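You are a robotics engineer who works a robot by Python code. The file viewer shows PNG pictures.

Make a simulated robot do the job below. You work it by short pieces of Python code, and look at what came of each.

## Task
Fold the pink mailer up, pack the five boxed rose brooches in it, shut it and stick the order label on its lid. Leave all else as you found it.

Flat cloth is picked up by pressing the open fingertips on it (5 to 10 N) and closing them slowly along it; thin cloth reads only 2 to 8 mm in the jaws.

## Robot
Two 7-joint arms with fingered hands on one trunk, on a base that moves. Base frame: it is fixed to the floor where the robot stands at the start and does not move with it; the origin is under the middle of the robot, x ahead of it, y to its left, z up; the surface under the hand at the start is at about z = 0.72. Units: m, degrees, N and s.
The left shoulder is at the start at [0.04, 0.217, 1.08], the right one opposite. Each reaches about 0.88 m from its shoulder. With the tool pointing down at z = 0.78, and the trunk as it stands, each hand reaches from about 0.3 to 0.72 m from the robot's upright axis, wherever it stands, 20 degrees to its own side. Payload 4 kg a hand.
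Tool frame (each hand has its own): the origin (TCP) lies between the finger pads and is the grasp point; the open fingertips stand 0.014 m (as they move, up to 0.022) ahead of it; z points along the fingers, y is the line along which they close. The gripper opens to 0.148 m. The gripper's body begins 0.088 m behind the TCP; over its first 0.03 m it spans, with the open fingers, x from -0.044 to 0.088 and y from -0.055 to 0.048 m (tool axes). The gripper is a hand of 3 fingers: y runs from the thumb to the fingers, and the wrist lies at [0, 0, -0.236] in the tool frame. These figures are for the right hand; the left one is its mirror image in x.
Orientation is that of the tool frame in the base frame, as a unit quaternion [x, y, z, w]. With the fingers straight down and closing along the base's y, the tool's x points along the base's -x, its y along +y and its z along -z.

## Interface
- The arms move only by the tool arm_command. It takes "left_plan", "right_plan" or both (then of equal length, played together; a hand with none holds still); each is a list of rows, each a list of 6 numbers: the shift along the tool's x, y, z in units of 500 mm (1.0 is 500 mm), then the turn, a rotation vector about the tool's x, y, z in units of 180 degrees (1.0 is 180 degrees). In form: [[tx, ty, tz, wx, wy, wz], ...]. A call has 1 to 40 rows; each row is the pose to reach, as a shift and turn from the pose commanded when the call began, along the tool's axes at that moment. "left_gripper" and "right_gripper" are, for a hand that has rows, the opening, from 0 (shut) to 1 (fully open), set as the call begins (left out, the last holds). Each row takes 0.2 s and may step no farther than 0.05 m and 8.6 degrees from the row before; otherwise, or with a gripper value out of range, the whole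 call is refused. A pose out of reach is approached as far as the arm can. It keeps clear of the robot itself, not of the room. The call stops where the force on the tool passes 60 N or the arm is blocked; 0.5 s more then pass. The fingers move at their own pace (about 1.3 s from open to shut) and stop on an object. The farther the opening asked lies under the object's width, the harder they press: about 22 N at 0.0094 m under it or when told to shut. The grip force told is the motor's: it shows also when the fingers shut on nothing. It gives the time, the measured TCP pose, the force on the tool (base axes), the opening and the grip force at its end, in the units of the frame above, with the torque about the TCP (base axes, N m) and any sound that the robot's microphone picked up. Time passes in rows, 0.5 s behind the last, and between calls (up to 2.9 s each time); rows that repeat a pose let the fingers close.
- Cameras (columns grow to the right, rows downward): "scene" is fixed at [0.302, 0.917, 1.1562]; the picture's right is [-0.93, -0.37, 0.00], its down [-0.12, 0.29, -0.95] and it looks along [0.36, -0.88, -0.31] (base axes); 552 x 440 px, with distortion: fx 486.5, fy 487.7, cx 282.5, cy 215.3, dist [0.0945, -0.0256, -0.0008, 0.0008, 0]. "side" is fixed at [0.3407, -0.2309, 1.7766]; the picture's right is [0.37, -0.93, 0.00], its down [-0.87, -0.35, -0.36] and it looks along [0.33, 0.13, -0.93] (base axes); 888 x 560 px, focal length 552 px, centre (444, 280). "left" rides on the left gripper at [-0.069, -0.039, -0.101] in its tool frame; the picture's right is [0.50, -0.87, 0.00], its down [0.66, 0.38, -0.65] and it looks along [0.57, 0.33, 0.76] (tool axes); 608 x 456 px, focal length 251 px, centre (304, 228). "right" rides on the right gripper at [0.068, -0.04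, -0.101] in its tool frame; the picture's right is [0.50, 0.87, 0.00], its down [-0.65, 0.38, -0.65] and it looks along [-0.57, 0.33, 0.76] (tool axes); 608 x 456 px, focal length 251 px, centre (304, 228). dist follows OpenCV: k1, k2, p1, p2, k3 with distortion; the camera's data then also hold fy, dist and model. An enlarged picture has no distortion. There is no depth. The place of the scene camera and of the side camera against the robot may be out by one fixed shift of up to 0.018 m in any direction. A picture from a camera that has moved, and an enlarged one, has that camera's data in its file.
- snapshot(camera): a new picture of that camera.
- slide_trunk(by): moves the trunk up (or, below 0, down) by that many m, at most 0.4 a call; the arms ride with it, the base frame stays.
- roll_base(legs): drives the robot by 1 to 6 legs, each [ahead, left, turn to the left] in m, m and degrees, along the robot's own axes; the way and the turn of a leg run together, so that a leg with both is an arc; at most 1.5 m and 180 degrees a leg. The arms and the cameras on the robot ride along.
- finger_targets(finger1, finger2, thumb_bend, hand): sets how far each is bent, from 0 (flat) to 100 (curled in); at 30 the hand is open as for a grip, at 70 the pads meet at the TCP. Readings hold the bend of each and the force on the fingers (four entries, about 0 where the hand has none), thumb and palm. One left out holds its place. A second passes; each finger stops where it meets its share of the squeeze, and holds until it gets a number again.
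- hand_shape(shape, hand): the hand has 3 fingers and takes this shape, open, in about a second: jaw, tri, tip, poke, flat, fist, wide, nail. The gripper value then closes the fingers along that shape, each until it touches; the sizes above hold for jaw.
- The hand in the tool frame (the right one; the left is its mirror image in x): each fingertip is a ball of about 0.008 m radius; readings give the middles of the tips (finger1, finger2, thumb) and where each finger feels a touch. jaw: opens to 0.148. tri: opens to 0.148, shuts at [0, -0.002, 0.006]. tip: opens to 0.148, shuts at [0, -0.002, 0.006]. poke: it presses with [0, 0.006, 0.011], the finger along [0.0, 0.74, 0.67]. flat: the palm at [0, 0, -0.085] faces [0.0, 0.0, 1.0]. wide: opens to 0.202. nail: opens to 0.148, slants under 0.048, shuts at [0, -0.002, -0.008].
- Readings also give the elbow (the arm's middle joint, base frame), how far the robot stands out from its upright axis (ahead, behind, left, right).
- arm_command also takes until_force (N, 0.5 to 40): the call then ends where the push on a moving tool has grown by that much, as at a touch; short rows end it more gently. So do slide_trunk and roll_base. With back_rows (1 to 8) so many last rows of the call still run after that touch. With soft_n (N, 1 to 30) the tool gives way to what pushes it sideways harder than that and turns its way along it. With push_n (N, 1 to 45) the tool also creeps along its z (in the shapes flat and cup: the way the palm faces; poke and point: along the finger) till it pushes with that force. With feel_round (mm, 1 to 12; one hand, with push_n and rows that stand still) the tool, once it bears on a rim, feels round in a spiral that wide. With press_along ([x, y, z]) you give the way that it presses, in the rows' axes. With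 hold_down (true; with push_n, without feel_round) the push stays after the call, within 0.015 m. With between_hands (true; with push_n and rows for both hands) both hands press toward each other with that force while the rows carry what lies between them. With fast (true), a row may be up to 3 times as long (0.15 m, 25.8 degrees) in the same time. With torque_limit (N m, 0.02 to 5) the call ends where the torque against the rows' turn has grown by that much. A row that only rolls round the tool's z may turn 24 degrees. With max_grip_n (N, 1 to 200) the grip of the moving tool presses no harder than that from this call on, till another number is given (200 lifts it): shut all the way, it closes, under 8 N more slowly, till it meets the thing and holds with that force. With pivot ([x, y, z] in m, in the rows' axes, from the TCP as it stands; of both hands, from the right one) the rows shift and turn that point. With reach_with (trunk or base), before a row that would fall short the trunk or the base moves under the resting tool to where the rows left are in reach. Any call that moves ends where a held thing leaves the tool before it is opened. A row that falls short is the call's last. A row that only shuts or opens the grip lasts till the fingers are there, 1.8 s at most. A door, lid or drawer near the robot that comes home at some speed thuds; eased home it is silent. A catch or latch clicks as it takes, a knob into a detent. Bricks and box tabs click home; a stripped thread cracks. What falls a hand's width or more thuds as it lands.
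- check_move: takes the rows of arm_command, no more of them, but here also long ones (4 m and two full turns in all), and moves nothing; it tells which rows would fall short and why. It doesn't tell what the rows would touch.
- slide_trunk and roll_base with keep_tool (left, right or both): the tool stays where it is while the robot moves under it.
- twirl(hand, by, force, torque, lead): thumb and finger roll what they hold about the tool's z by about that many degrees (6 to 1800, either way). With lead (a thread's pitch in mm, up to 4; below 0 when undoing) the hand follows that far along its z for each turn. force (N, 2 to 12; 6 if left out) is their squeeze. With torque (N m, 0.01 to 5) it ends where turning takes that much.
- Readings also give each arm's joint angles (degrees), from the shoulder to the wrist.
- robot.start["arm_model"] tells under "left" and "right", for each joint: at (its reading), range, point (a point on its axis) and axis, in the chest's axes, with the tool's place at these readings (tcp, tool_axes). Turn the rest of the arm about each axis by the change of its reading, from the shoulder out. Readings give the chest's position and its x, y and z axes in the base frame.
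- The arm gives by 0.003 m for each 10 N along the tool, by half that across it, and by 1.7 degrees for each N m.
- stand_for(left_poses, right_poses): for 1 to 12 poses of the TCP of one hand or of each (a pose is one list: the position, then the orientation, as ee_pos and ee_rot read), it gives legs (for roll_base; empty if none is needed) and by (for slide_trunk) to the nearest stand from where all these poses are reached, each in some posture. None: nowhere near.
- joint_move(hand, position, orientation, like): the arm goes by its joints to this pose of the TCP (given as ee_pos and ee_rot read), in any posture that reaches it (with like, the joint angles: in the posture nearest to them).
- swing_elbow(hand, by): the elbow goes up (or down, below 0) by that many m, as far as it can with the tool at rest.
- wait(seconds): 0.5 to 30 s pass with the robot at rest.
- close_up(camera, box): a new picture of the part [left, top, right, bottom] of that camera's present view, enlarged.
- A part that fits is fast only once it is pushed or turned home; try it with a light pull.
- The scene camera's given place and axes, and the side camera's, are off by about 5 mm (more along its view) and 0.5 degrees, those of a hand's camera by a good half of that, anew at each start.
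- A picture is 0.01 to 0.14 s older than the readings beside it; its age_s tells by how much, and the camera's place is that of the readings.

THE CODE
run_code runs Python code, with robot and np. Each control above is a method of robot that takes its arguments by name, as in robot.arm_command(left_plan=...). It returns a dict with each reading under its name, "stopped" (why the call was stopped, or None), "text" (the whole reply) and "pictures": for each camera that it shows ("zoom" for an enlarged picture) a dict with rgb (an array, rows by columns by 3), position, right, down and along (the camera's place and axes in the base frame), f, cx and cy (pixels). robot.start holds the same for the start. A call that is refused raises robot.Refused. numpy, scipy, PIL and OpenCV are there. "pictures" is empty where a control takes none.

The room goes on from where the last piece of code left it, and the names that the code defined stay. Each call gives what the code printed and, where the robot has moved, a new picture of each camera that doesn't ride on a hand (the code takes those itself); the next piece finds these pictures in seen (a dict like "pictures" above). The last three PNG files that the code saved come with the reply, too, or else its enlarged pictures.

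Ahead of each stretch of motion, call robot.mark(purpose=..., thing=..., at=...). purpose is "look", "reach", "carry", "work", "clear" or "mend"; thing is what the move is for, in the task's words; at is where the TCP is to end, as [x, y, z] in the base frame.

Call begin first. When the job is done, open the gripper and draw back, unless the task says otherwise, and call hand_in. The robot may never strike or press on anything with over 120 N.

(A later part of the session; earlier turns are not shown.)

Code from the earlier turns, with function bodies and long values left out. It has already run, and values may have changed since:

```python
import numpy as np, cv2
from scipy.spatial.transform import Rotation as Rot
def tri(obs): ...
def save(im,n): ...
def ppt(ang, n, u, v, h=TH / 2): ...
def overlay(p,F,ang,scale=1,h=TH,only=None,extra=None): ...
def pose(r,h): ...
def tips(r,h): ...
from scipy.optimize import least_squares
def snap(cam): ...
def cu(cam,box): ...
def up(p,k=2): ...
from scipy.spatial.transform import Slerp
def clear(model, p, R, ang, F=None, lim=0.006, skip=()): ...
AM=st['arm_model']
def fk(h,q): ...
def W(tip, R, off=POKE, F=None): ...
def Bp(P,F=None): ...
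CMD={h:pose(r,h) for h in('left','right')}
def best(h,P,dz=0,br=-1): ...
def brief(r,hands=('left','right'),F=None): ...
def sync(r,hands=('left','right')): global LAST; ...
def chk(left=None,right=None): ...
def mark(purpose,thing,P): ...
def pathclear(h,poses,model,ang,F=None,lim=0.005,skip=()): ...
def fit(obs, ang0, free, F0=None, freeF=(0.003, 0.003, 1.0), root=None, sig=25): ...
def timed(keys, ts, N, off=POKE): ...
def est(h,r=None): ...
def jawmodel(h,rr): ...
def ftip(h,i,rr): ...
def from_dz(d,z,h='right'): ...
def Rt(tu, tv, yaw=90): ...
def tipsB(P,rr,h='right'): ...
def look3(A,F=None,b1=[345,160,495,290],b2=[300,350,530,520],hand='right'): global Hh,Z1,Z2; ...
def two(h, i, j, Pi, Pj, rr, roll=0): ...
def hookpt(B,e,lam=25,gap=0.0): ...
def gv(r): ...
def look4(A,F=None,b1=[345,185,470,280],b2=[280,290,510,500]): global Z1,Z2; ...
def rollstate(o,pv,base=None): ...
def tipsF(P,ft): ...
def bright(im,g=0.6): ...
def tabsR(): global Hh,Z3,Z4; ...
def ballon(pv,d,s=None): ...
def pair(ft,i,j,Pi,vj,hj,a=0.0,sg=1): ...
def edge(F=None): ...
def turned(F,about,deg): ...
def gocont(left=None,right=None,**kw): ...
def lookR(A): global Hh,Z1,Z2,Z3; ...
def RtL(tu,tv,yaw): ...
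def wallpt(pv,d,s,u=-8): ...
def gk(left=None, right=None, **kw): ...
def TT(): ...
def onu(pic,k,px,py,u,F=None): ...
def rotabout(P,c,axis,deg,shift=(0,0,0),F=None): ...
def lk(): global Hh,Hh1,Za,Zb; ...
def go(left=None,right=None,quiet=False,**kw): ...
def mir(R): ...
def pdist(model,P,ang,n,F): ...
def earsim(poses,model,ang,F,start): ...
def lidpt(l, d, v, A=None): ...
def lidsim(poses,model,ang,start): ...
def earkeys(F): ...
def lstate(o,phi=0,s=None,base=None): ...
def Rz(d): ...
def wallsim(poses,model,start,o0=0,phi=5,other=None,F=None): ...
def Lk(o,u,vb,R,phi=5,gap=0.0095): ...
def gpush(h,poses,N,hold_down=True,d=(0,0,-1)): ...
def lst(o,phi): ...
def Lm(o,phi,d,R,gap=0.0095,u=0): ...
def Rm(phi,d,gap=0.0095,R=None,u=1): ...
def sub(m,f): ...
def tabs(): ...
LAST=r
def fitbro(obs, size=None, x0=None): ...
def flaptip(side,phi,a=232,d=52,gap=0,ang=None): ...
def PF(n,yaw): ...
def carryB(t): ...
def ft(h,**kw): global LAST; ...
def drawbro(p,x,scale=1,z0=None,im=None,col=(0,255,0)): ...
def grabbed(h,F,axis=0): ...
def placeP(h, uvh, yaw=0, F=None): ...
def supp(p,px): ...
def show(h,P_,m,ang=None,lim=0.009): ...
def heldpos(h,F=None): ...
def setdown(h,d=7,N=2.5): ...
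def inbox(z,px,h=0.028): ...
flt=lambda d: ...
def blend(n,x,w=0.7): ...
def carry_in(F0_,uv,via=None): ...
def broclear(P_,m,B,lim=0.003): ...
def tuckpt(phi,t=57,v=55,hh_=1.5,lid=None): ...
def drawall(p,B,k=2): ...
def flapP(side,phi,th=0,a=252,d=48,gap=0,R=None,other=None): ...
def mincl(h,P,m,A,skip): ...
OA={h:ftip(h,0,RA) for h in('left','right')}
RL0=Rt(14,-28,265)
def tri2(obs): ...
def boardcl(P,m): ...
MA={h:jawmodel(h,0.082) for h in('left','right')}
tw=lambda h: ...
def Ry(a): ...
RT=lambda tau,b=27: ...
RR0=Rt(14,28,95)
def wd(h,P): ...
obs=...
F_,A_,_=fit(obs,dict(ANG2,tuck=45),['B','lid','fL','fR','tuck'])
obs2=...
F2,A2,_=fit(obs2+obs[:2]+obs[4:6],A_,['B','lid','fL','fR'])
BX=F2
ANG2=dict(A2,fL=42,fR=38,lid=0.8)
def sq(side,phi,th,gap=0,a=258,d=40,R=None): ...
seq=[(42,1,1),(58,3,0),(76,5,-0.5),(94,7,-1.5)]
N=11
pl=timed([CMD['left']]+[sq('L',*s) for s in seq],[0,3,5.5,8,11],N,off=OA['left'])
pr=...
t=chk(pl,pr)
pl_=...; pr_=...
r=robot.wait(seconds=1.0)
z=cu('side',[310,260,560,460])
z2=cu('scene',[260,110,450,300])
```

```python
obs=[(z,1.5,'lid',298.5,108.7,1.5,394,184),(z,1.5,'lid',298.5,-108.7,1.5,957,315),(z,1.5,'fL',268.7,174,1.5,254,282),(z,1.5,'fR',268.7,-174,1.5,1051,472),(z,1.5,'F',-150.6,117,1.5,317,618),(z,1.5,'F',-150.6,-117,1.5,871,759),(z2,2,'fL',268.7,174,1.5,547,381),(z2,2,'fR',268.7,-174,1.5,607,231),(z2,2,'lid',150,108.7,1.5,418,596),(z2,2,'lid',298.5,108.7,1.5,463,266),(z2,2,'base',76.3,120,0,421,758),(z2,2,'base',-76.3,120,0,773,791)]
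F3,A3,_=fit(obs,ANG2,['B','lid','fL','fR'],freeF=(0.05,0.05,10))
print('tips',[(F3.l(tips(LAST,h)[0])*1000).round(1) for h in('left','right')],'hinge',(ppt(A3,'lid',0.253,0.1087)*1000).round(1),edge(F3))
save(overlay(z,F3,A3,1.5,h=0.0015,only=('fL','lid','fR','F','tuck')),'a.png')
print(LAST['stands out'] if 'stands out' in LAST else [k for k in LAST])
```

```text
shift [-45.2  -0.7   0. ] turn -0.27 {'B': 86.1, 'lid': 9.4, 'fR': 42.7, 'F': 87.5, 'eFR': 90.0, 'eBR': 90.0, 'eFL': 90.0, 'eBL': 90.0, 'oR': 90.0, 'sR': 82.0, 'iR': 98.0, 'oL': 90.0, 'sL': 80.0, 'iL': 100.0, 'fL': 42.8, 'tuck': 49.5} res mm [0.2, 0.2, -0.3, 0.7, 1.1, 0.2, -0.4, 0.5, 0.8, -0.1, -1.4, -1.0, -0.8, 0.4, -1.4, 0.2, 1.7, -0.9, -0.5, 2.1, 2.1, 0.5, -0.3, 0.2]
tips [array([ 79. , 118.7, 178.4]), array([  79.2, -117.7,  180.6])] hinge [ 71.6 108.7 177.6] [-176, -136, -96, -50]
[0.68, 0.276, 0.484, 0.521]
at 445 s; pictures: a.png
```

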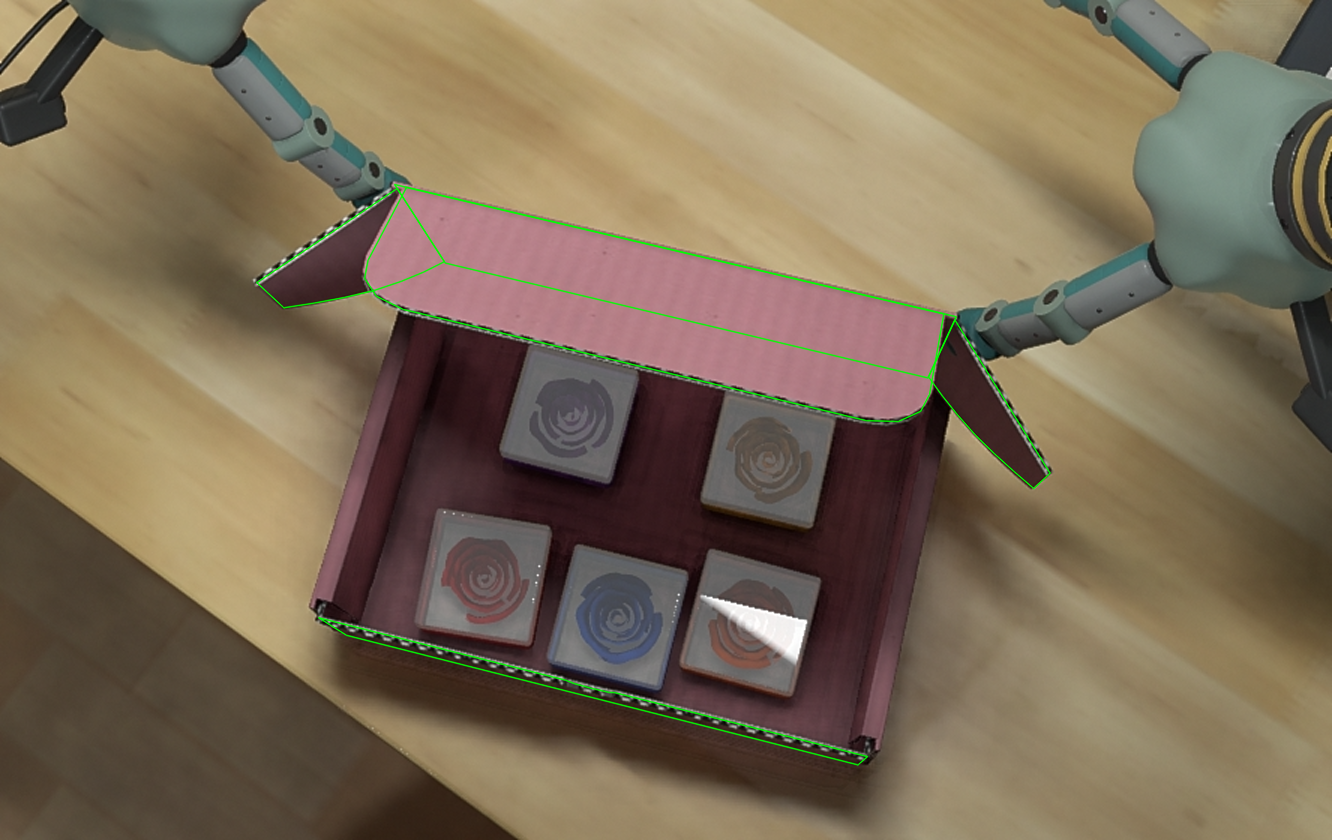

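```python
BX=F3; ANG3=dict(A3,lid=1.5); sync(LAST)
for h in('left','right'): CMD[h]=est(h)
OB={h:ftip(h,1,0.082) for h in('left','right')}
SG={'left':1,'right':-1}; SD={'left':'L','right':'R'}
def RH(h,tu,tv,az=255): return Rt(tu,tv*SG[h],az if h=='left' else 360-az)
def hookP(h,phi,tu=37,tv=3,az=255,beyond=27,htip=167,gap=0,A=None):
    A=dict(A or ANG3); A['f'+SD[h]]=phi; R=RH(h,tu,tv,az)
    e=ppt(A,'f'+SD[h],0.255,SG[h]*0.174)*1000
    v=abs(e[1])+40
    for it in range(60):
        P=W((e[0]+beyond,SG[h]*v,htip),R,OB[h]); c={k:x for k,x in clear(MA[h],*Bp(P),A,lim=0.08).items() if k.startswith('f'+SD[h])}
        k=min(c,key=c.get)
        if abs(c[k]-gap)<0.15: break
        v-=(c[k]-gap)*0.8
    return P,k
for h in('left','right'):
    for phi in(43,60,75,85,93):
        P,k=hookP(h,phi); print(h,phi,k,tipsB(P,0.082,h),wd(h,P),best(h,P,br=SG[h]),best(h,P,dz=0.09,br=SG[h]))
m=MA['left']; P,_=hookP('left',43); p_,R_=Bp(P); print((1000*(m[0][np.char.startswith(m[2].astype(str),'f2')]@R_.T+p_)).round())
```

```text
left 43 fL:f2mid [[-42, 200, 86], [68, 161, 167], [37, 299, 152]] 0.346 ([38, 45, -64, 128, 166, 106, 107], -2) ([43, 44, -84, 116, 165, 86, 128], -1)
left 60 fL:f2mid [[-54, 185, 86], [56, 146, 167], [25, 284, 152]] 0.336 ([41, 44, -69, 130, 163, 109, 110], 1) ([43, 43, -85, 118, 162, 90, 128], 2)
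left 75 fL:f2dist [[-60, 170, 86], [50, 131, 167], [18, 268, 152]] 0.331 ([42, 42, -72, 131, 160, 113, 110], 4) ([42, 41, -86, 118, 160, 93, 128], 4)
left 85 fL:f2tip [[-62, 162, 86], [48, 123, 167], [16, 261, 152]] 0.33 ([42, 41, -72, 131, 158, 114, 110], 6) ([42, 40, -86, 119, 159, 95, 127], 5)
left 93 fL:f2tip [[-63, 157, 86], [48, 118, 167], [16, 255, 152]] 0.331 ([42, 40, -73, 131, 158, 115, 110], 6) ([41, 39, -85, 119, 158, 96, 127], 6)
right 43 fR:f2mid [[-42, -200, 86], [68, -161, 167], [37, -299, 152]] 0.32 ([67, 51, -105, 133, 50, -101, 25], 11) ([59, 47, -110, 121, 35, -90, 25], 23)
right 60 fR:f2mid [[-54, -185, 86], [56, -146, 167], [25, -284, 152]] 0.312 ([67, 48, -106, 135, 52, -106, 30], 9) ([58, 45, -110, 122, 36, -95, 28], 22)
right 75 fR:f2dist [[-60, -170, 86], [50, -131, 167], [18, -268, 152]] 0.308 ([67, 45, -107, 136, 54, -110, 34], 8) ([58, 42, -111, 123, 38, -98, 31], 21)
right 85 fR:f2tip [[-62, -162, 86], [48, -123, 167], [16, -261, 152]] 0.308 ([67, 44, -107, 136, 56, -112, 36], 8) ([58, 41, -111, 123, 39, -100, 32], 21)
right 93 fR:f2tip [[-63, -157, 86], [48, -118, 167], [16, -255, 152]] 0.309 ([67, 43, -107, 136, 56, -113, 37], 8) ([58, 40, -111, 123, 40, -101, 33], 21)
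[[ -8. 186. 221.]
 [ -1. 182. 218.]
 [  7. 179. 215.]
 [ 14. 175. 211.]
 [ 21. 172. 208.]
 [ 29. 168. 204.]
 [ 35. 167. 199.]
 [ 41. 166. 193.]
 [ 47. 165. 187.]
 [ 53. 164. 181.]
 [ 57. 163. 178.]
 [ 61. 162. 174.]
 [ 64. 162. 171.]
 [ 68. 161. 167.]]
at 445 s; pictures: none, as the robot has not moved
```

```python
def tipB(h,P,o): return (BX.l(P[0]+P[1]@o)*1000)
def prehook(h,tu=37,tv=3,az=255):
    s=SG[h]; Pe,_=hookP(h,43,tu,tv,az,htip=163,gap=9)
    R0=Bp(CMD[h])[1]; Re=Bp(Pe)[1]; sl=Slerp([0,1],Rot.from_matrix([R0,Re]))
    k=[CMD[h],W((88,s*140,177),sl(0.08).as_matrix(),OA[h]),W((62,s*190,160),sl(0.4).as_matrix(),OA[h]),W((5,s*212,115),sl(0.8).as_matrix(),OA[h]),Pe]
    return k
for tu,tv,az in[(37,3,255),(33,-3,265),(33,-8,280)]:
    kk={h:prehook(h,tu,tv,az) for h in SG}
    pp={h:timed(kk[h],[0,3,6.5,10,13],13,off=OA[h]) for h in SG}
    sq_={h:[hookP(h,ph,tu,tv,az,htip=163,gap=-1)[0] for ph in(60,93)] for h in SG}
    print(tu,tv,az,[pathclear(h,pp[h][2:],MA[h],ANG3,lim=0.008) for h in SG])
    print(chk(pp['left']+sq_['left'],pp['right']+sq_['right'])[:700]); print()
```

```text
37 3 255 [{}, {}]
left hand would fall short: row 11, 12, 13, 14, 15 (row 11: joint 5 at its end (1 is at the shoulder); short by 0.01 m and 1.0 degrees; another posture of the arm reaches the last pose; with reach_with the robot looks for a place from which the rows are in reach)
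left fingertips at the last pose, as now bent (base frame): [[0.431, -0.003, 0.801], [0.546, -0.026, 0.882], [0.494, 0.105, 0.866]]
right fingertips at the last pose, as now bent (base frame): [[0.474, -0.305, 0.801], [0.578, -0.252, 0.882], [0.564, -0.392, 0.866]]

33 -3 265 [{}, {}]
left hand would fall short: row 12, 13, 14, 15 (row 12: joint 5 at its end (1 is at the shoulder); short by 0.017 m and 1.0 degrees; another posture of the arm reaches the last pose; with reach_with the robot looks for a place from which the rows are in reach)
left fingertips at the last pose, as now bent (base frame): [[0.427, -0.033, 0.804], [0.546, -0.026, 0.882], [0.479, 0.093, 0.842]]
right fingertips at the last pose, as now bent (base frame): [[0.462, -0.278, 0.804], [0.578, -0.252, 0.882], [0.546, -0.384, 0.842]]

33 -8 280 [{}, {}]
left hand would fall short: row 12, 13, 14, 15 (row 12: joint 5 at its end (1 is at the shoulder); short by 0.02 m and 1.0 degrees; another posture of the arm reaches the last pose; with reach_with the robot looks for a place from which the rows are in reach)
left fingertips at the last pose, as now bent (base frame): [[0.433, -0.073, 0.809], [0.546, -0.026, 0.882], [0.459, 0.066, 0.818]]
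right fingertips at the last pose, as now bent (base frame): [[0.457, -0.238, 0.809], [0.578, -0.252, 0.882], [0.519, -0.364, 0.817]]
at 445 s; pictures: scene, side
```

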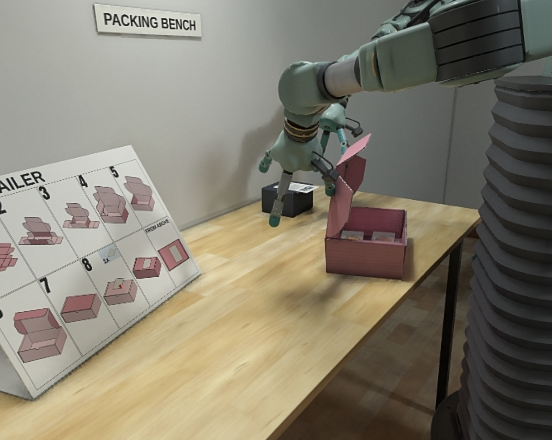

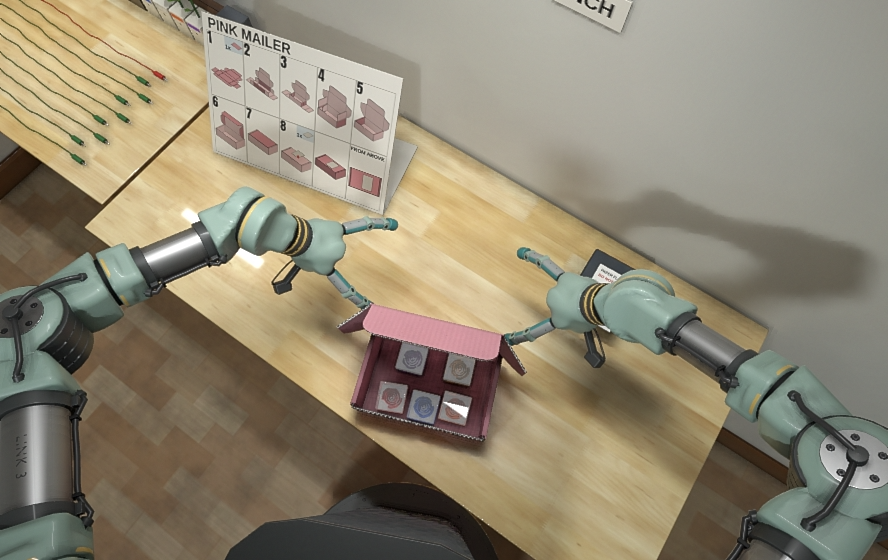

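```python
for h in SG:
    p_,R_=pose(LAST,h); c=np.array(LAST[h+'_fingertips'])[0]; t=np.array(LAST[h+'_touch'][0]); n=BX.R.T@R_@(t-c)
    print(h,'touch',(BX.l(p_+R_@t)*1000).round(1),'dir',(n*1000).round(1),'F',(BX.R.T@np.array(LAST[h+'_mean force'])).round(2))
print(np.array(AM['left']['range']))
def iksweep(h,P,q0,dz=0,j1s=(50,70,90,110,130)):
    cp=np.array(LAST['chest position'])+[0,0,dz]; cR=np.array(LAST['chest axes']).T; p=cR.T@(P[0]-cp); R=cR.T@P[1]; out=[]
    for j1 in j1s:
        def f(x):
            t,Rc,_,_=fk(h,np.r_[j1,x]); return np.r_[p-t,Rot.from_matrix(R@Rc.T).as_rotvec()*0.3]
        s=least_squares(f,np.array(q0[1:],float),x_scale=50); 
        if s.cost<1e-6: out.append(np.r_[j1,s.x].round().astype(int).tolist())
    return out
for tu,tv,az in[(37,3,255),(25,0,270),(20,0,275),(25,-10,290),(12,0,280)]:
    P,_=hookP('left',93,tu,tv,az,htip=163); print((tu,tv,az),iksweep('left',P,[80,37,-95,110,-140,80,110]))
```

```text
left touch [ 74.8 110.4 175.5] dir [-4.2 -8.3 -2.9] F [0.45 6.18 1.1 ]
right touch [  74.9 -109.5  178. ] dir [-4.3  8.2 -2.6] F [-0.38 -4.63  0.72]
[[ -66.  170.]
 [ -23.  147.]
 [-147.  147.]
 [   2.  144.]
 [-164.  164.]
 [-164.  164.]
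 [-172.  172.]]
(37, 3, 255) [[50, 41, -83, 131, -199, 111, 119], [70, 39, -108, 131, -191, 103, 142], [90, 29, -135, 131, -185, 91, 170]]
(25, 0, 270) [[50, 38, -75, 129, -184, 116, 127], [70, 39, -100, 129, -172, 100, 151], [90, 32, -126, 129, -165, 82, 176], [110, 7, -159, 129, -169, 54, 225]]
(20, 0, 275) [[50, 36, -71, 127, -181, 122, 127], [70, 38, -96, 127, -166, 102, 152], [90, 32, -122, 127, -155, 81, 176], [110, 11, -153, 127, -155, 51, 217]]
(25, -10, 290) [[50, 41, -77, 129, -175, 99, 159], [70, 41, -103, 129, -169, 85, 181], [90, 33, -129, 129, -168, 69, 207], [110, 2, -166, 129, -189, 51, 269]]
(12, 0, 280) [[50, 33, -65, 123, -178, 131, 123], [70, 36, -91, 123, -156, 105, 150], [90, 32, -117, 123, -141, 81, 171], [110, 16, -146, 123, -132, 48, 200]]
at 445 s; pictures: none, as the robot has not moved
```

```python
RB=0.040
MB={h:jawmodel(h,RB) for h in SG}; OC={h:ftip(h,0,RB) for h in SG}; OD={h:ftip(h,1,RB) for h in SG}
def hook2(h,phi,tu,tv,az,beyond=12,htip=174,gap=0,lid=1.5):
    A=dict(ANG3,lid=lid); A['f'+SD[h]]=phi; R=RH(h,tu,tv,az)
    e=ppt(A,'f'+SD[h],0.25,SG[h]*0.174)*1000; v=abs(e[1])+30
    for it in range(60):
        P=W((e[0]+beyond,SG[h]*v,htip),R,OC[h]); c={k:x for k,x in clear(MB[h],*Bp(P),A,lim=0.08).items() if k.startswith('f'+SD[h]+':f1')}
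        k=min(c,key=c.get)
        if abs(c[k]-gap)<0.15: break
        v-=(c[k]-gap)*0.8
    return P,k,A
SQ=[(43,16,0,246,14),(53,15,-2,246,14),(63,13,-7,246,14),(78,6,-20,243,13),(93,-2,-30,240,13)]
for h in SG:
    for phi,tu,tv,az,b in SQ:
        P,k,A=hook2(h,phi,tu,tv,az,b); print(h,phi,k,tipsB(P,RB,h),{a:x for a,x in show(h,P,MB[h],A,0.012).items()},wd(h,P))
P,_,A=hook2('left',43,16,0,246,14); p_,R_=Bp(P); m=MB['left']; print((1000*(m[0][np.char.startswith(m[2].astype(str),'f1')]@R_.T+p_)).round().tolist())
print(iksweep('left',P,[80,37,-95,110,-140,80,110]))
```

```text
left 43 fL:f1dist [[55, 167, 174], [116, 139, 191], [109, 208, 189]] {'fL:f1dist': 0.1, 'fL:f1tip': 6.5, 'fL:f1mid': 0.3} 0.456
left 53 fL:f1dist [[47, 158, 174], [108, 130, 191], [102, 199, 187]] {'fL:f1dist': 0.1, 'fL:f1tip': 5.5, 'fL:f1mid': 0.3} 0.453
left 63 fL:f1dist [[41, 147, 174], [103, 120, 192], [97, 188, 182]] {'lid:f2dist': 6.9, 'lid:f2tip': 9.1, 'lid:f2mid': 6.4, 'tuck:f2mid': 8.8, 'fL:f1tip': 3.0, 'fL:f1mid': 0.5, 'fL:f2tip': 9.0, 'fL:f2dist': 6.9, 'fL:f1dist': 0.1, 'fL:f2mid': 7.3} 0.455
left 78 fL:f1tip [[35, 131, 174], [96, 102, 191], [93, 167, 167]] {'lid:f2dist': -1.5, 'lid:f2tip': -1.7, 'lid:f2mid': -0.0, 'tuck:f2dist': 9.1, 'tuck:f2mid': 2.3, 'fL:f1tip': 0.0, 'fL:f1mid': 5.2, 'fL:f2tip': 1.3, 'fL:f2dist': 1.3, 'fL:f1dist': 1.1, 'fL:f2mid': 2.3} 0.48
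left 93 fL:f1tip [[33, 117, 174], [94, 87, 189], [93, 147, 155]] {'lid:f2dist': -2.7, 'lid:f2tip': -3.5, 'lid:f2mid': 0.8, 'tuck:f2dist': 11.1, 'tuck:f2mid': 5.0, 'fL:f1tip': 0.1, 'fL:f1mid': 11.5, 'fL:f2dist': 10.2, 'fL:f1dist': 2.7, 'fL:f2mid': 10.6} 0.517
right 43 fR:f1dist [[55, -167, 174], [116, -139, 191], [109, -208, 189]] {'fR:f1dist': 0.1, 'fR:f1tip': 6.5, 'fR:f1mid': 0.3} 0.428
right 53 fR:f1dist [[47, -158, 174], [108, -130, 191], [102, -199, 187]] {'fR:f1dist': 0.1, 'fR:f1tip': 5.5, 'fR:f1mid': 0.3} 0.425
right 63 fR:f1dist [[41, -147, 174], [103, -120, 192], [97, -188, 182]] {'lid:f2dist': 6.9, 'lid:f2tip': 9.1, 'lid:f2mid': 6.4, 'tuck:f2mid': 8.8, 'fR:f1tip': 3.0, 'fR:f1mid': 0.5, 'fR:f2tip': 9.0, 'fR:f2dist': 6.9, 'fR:f1dist': 0.1, 'fR:f2mid': 7.3} 0.426
right 78 fR:f1tip [[35, -131, 174], [96, -102, 191], [93, -167, 167]] {'lid:f2dist': -1.5, 'lid:f2tip': -1.7, 'lid:f2mid': -0.0, 'tuck:f2dist': 9.1, 'tuck:f2mid': 2.3, 'fR:f1tip': 0.0, 'fR:f1mid': 5.2, 'fR:f2tip': 1.3, 'fR:f2dist': 1.3, 'fR:f1dist': 1.1, 'fR:f2mid': 2.3} 0.45
right 93 fR:f1tip [[33, -117, 174], [94, -87, 189], [93, -147, 155]] {'lid:f2dist': -2.7, 'lid:f2tip': -3.5, 'lid:f2mid': 0.8, 'tuck:f2dist': 11.1, 'tuck:f2mid': 5.0, 'fR:f1tip': 0.1, 'fR:f1mid': 11.5, 'fR:f2dist': 10.2, 'fR:f1dist': 2.7, 'fR:f2mid': 10.6} 0.486
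[[30.0, 167.0, 258.0], [28.0, 166.0, 249.0], [26.0, 166.0, 241.0], [24.0, 165.0, 232.0], [21.0, 165.0, 224.0], [19.0, 164.0, 215.0], [25.0, 165.0, 209.0], [31.0, 165.0, 203.0], [37.0, 166.0, 197.0], [43.0, 166.0, 191.0], [46.0, 166.0, 187.0], [49.0, 167.0, 183.0], [52.0, 167.0, 178.0], [55.0, 167.0, 174.0]]
[[50, 24, -46, 102, -188, 136, 61], [70, 33, -78, 102, -153, 105, 95], [90, 33, -107, 102, -132, 80, 115], [110, 21, -140, 102, -110, 47, 133]]
at 445 s; pictures: none, as the robot has not moved
```

```python
pp={}
for h in SG:
    s=SG[h]; Pe,_,_=hook2(h,43,16,0,246,17,171,gap=7)
    R0=Bp(CMD[h])[1]; sl=Slerp([0,1],Rot.from_matrix([R0,Bp(Pe)[1]])); a0=tipB(h,CMD[h],OC[h])
    k=[CMD[h],W(a0+[0,s*14,0],sl(0.12).as_matrix(),OC[h]),W((92,s*172,173),sl(0.6).as_matrix(),OC[h]),Pe]
    pp[h]=timed(k,[0,3,6.5,10],10,off=OC[h]); print(h,a0.round(),pathclear(h,pp[h],MB[h],ANG3,lim=0.008),tipsB(Pe,RB,h))
t=chk(pp['left'],pp['right']); print(t[:200])
if t.startswith('every'):
    mark('mend','side flaps of the pink mailer',pp['left'][-1])
    r=gk(pp['left'],pp['right'],left_gripper=gv(RB),right_gripper=gv(RB)); TT()
    z=cu('side',[310,260,560,460]); save(overlay(z,BX,ANG3,1.5,h=0.0015,only=('fL','lid','fR','F','tuck')),'a.png')
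    pl_=snap('left'); pr_=snap('right'); save(np.hstack([overlay(p,BX,ANG3,1.5,h=0.0015,only=('fL','lid','fR')) for p in(pl_,pr_)]),'b.png')
    z2=cu('scene',[260,110,450,300]); save(overlay(z2,BX,ANG3,2,h=0.0015,only=('fL','fR','oL')),'c.png')
```

```text
left [116. 134. 180.] {'fL:f1mid': (7.0, 9), 'fL:f1dist': (7.6, 9)} [[58, 174, 171], [119, 146, 188], [112, 215, 186]]
right [ 117. -133.  181.] {'fR:f1mid': (6.9, 9), 'fR:f1dist': (7.5, 9)} [[58, -174, 171], [119, -146, 188], [112, -215, 186]]
every row is in reach
left fingertips at the last pose, as now bent (base frame): [[0.509, 0.023, 0.878], [0.64, -0.017, 0.914], [0.605, 0.121, 0.91]]
right fingertips at the last pose, as now bent (b
t 447.7 stopped: None chest z 1.2229
  left thumb [111.8 212.4 186.4] tcp [ 94.8 175.9 187.6] F [ 0.5  0.3 -0.6] ff [0.0, 0.0, 0.0, 0.1, 0.0, 0.0] q [96, 32, -115, 103, -127, 72, 119] w 0.0628 err 2.3 0.8
  right thumb [ 109.4 -212.7  185.5] tcp [  92.8 -175.8  186.7] F [-0.6  0.4  0.4] ff [0.0, 0.0, 0.0, 0.1, 0.1, 0.1] q [103, 36, -126, 110, 89, -67, -10] w 0.0633 err 3.2 0.9
  > left joints allow a turn about the tool's z of: [300.0, -90.0]
  > right joints allow a turn about the tool's z of: [180.0, -160.0]
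left [[59.3, 170.3, 171.5], [119.2, 143.8, 188.3], [111.8, 212.4, 186.4]] [53.0, 53.0, 53.0]
right [[57.0, -171.4, 169.7], [116.7, -144.2, 188.4], [109.4, -212.7, 185.5]] [53.0, 53.0, 53.0]
at 448 s; pictures: scene, side, a.png, b.png, c.png
```

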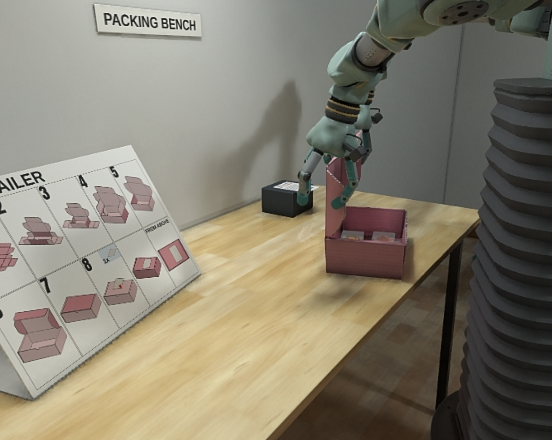

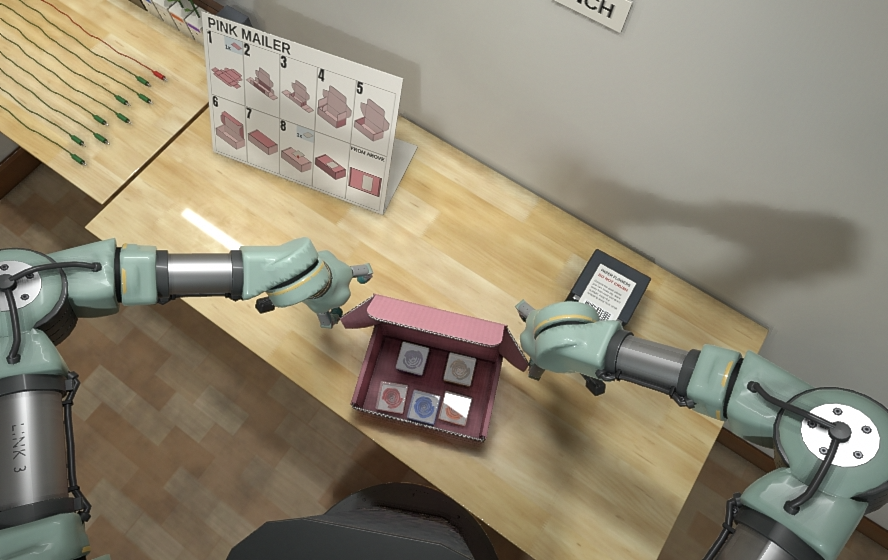

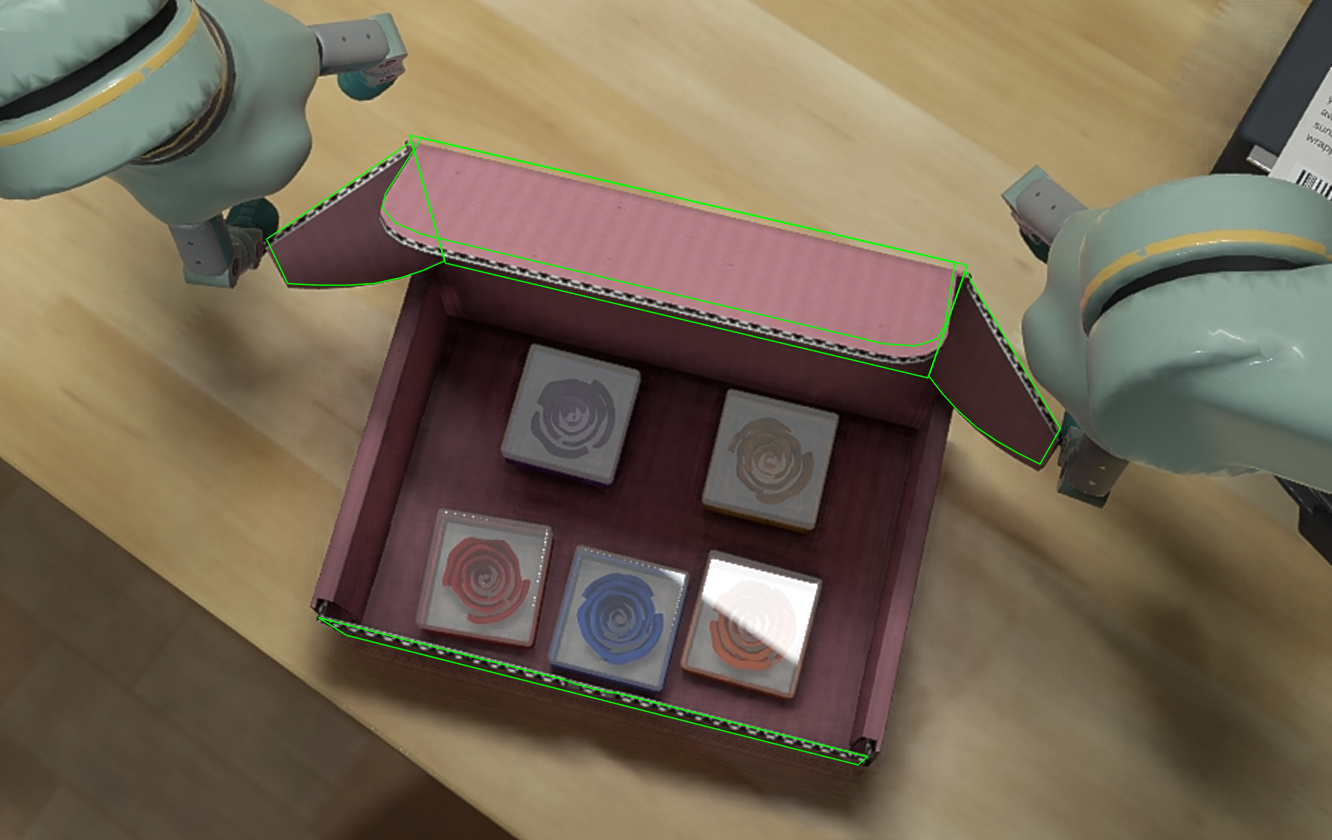

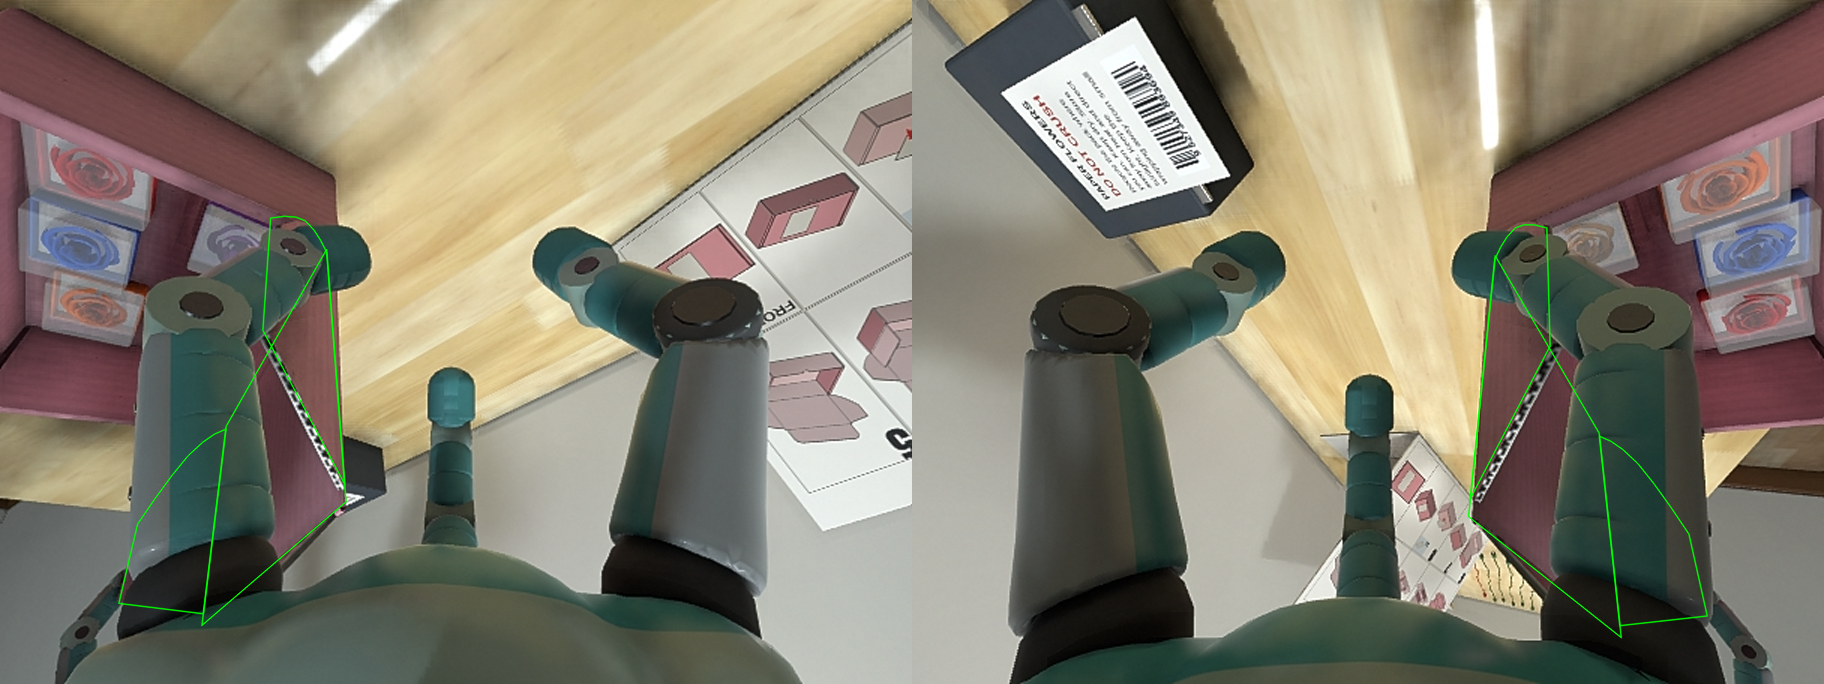

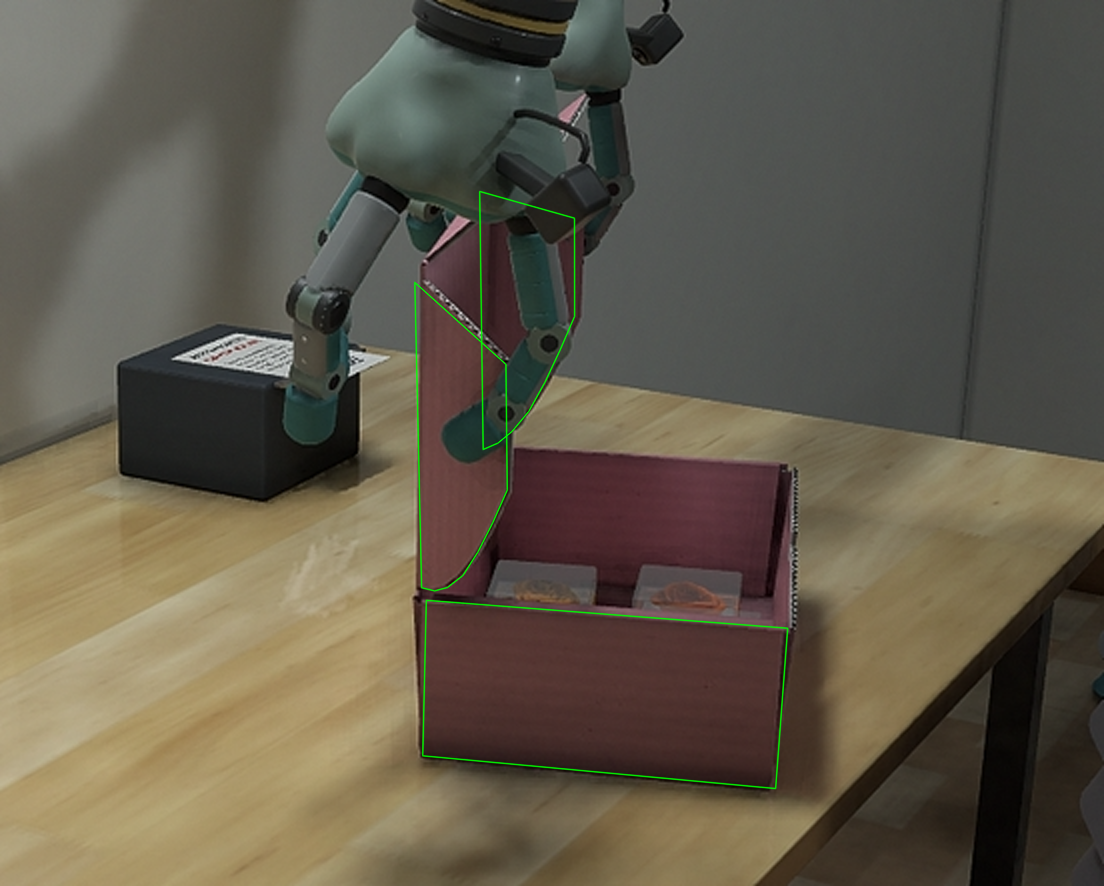

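```python
sync(LAST); ANG3=dict(ANG3,lid=2.3)
SQ1=[(43,16,0,246,17),(54,15,-2,246,17),(66,12,-8,246,17)]
pp={h:timed([CMD[h]]+[hook2(h,*s,171,gap=0,lid=2.3)[0] for s in SQ1],[0,1.5,4.5,8],8,off=OC[h]) for h in SG}
mark('work','side flaps of the pink mailer',pp['left'][-1])
r=gk(pp['left'],pp['right']); TT()
AQ=dict(ANG3,fL=66,fR=66)
z=cu('side',[310,260,560,460]); save(overlay(z,BX,AQ,1.5,h=0.0015,only=('fL','lid','fR','F','tuck')),'a.png')
z2=cu('scene',[260,110,450,300]); save(overlay(z2,BX,AQ,2,h=0.0015,only=('fL','fR','oL')),'c.png')
```

```text
t 450.6 stopped: None chest z 1.2229
  left thumb [ 97.3 183.8 178.8] tcp [ 79.1 148.5 185.9] F [-0.2  1.4 -1.3] ff [1.0, 0.0, 0.1, 0.1, 0.1, 0.1] q [93, 34, -111, 102, -120, 69, 115] w 0.0631 err 1.5 0.5
  right thumb [  99.4 -184.7  176.5] tcp [  82.1 -148.8  184. ] F [ 0.3 -0.7 -0.2] ff [0.9, 0.1, 0.0, 0.1, 0.0, 0.0] q [100, 37, -122, 109, 94, -61, -18] w 0.0633 err 2.9 0.2
  > left joints allow a turn about the tool's z of: [290.0, -90.0]
  > right joints allow a turn about the tool's z of: [190.0, -150.0]
  + left_touch [[-0.0398, 0.0308, -0.0042], None, None]
  + right_touch [[0.0418, 0.0332, -0.0087], None, None]
left [[40.6, 143.3, 172.8], [102.4, 115.7, 189.0], [97.3, 183.8, 178.8]] [53.0, 53.0, 53.0]
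right [[44.9, -143.5, 170.6], [105.3, -116.9, 188.1], [99.4, -184.7, 176.5]] [53.0, 53.0, 53.0]
at 451 s; pictures: scene, side, a.png, c.png
```

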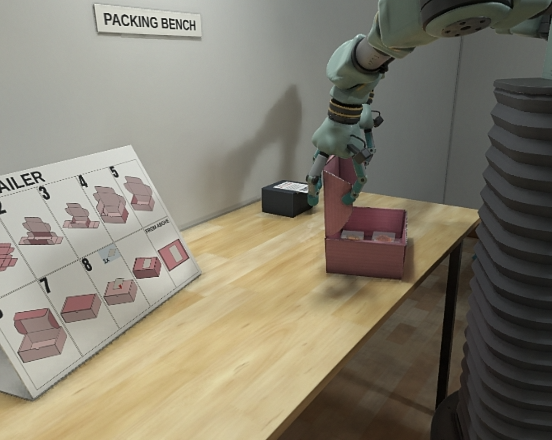

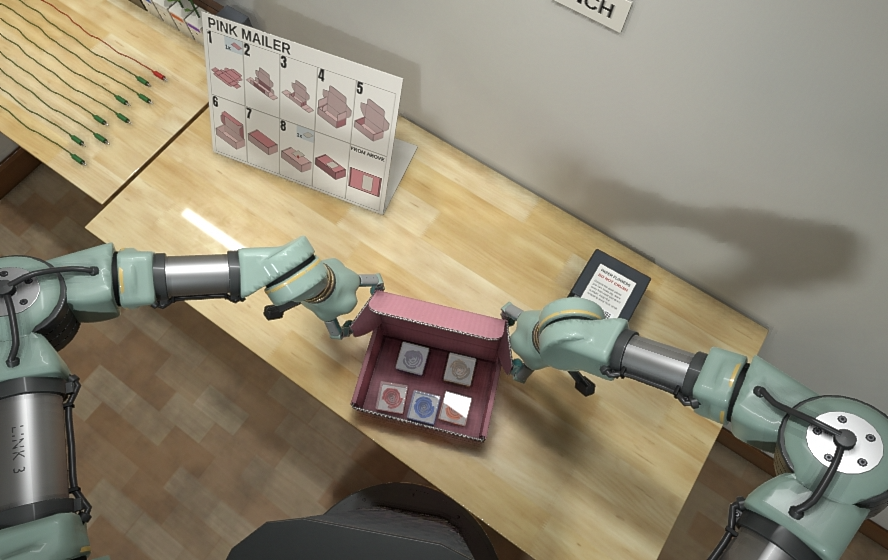

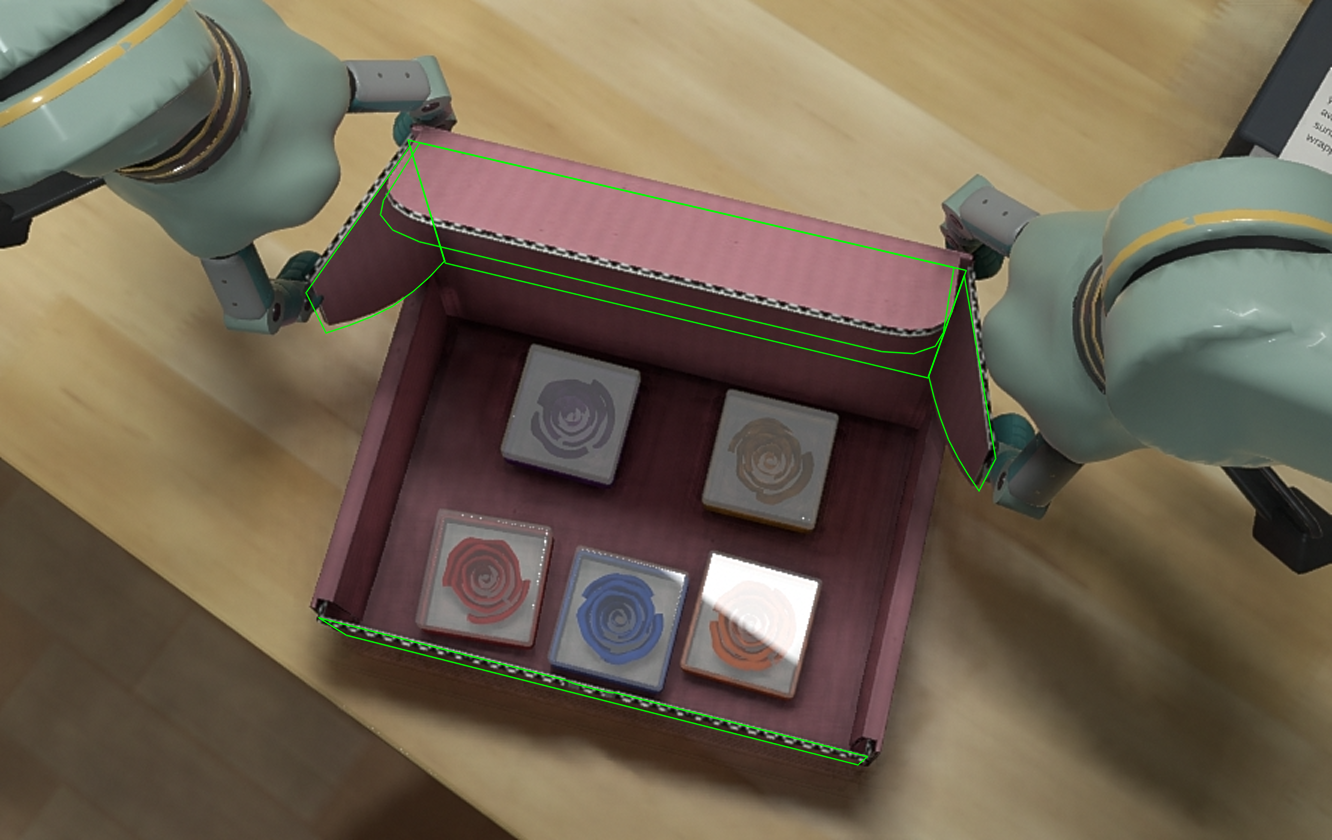

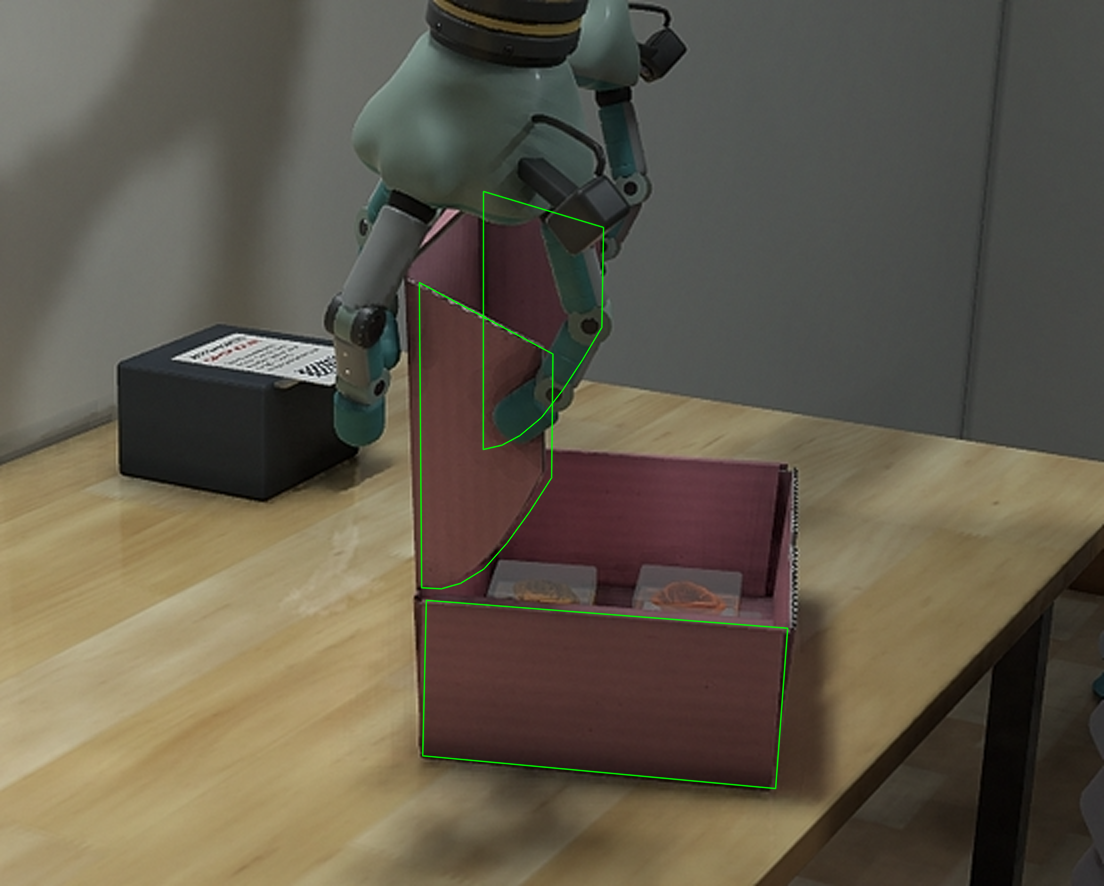

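```python
sync(LAST)
SQ2=[(79,6,-19,243,16,-0.5),(94,-1,-30,240,16,-1)]
pp={h:timed([CMD[h]]+[hook2(h,*s[:5],172,gap=s[5],lid=2.3)[0] for s in SQ2],[0,3.5,7],7,off=OC[h]) for h in SG}
print([tipsB(pp[h][-1],RB,h) for h in SG])
r=gk(pp['left'],pp['right']); TT()
AQ=dict(ANG3,fL=93,fR=93)
z=cu('side',[310,260,560,460]); save(overlay(z,BX,AQ,1.5,h=0.0015,only=('fL','lid','fR','F','tuck')),'a.png')
pl_=snap('left'); pr_=snap('right'); save(np.hstack([overlay(p,BX,AQ,1.5,h=0.0015,only=('fL','lid','fR')) for p in(pl_,pr_)]),'b.png')
z2=cu('scene',[260,110,450,300]); save(overlay(z2,BX,AQ,2,h=0.0015,only=('fL','fR','oL')),'c.png')
```

```text
[[[35, 115, 172], [95, 85, 188], [95, 145, 154]], [[35, -115, 172], [95, -85, 188], [95, -145, 154]]]
t 452.6 stopped: None chest z 1.2245
  left thumb [ 94.9 145.5 152.6] tcp [ 75.2 118.5 175.2] F [ 0.1  1.7 -0.1] ff [1.8, 0.2, 0.0, 0.0, 0.0, 0.0] q [82, 36, -100, 87, -88, 64, 80] w 0.0631 err 1.3 0.4
  right thumb [  93.2 -144.2  154.8] tcp [  73.5 -117.2  177.8] F [-0.1 -1.8 -0.7] ff [1.9, 0.2, 0.1, 0.0, 0.0, 0.0] q [87, 44, -109, 96, 123, -54, -61] w 0.0633 err 2.3 0.4
  > left joints allow a turn about the tool's z of: [250.0, -90.0]
  > right joints allow a turn about the tool's z of: [270.0, -120.0]
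  + left_touch [[-0.0332, 0.0231, 0.015], [0.0279, 0.0234, 0.0056], None]
  + right_touch [[0.0329, 0.023, 0.0151], None, None]
left [[34.4, 116.0, 171.3], [95.2, 85.5, 186.7], [94.9, 145.5, 152.6]] [52.0, 53.0, 53.0]
right [[33.4, -115.7, 173.3], [92.9, -84.9, 190.2], [93.2, -144.2, 154.8]] [53.0, 53.0, 53.0]
at 453 s; pictures: scene, side, a.png, b.png, c.png
```

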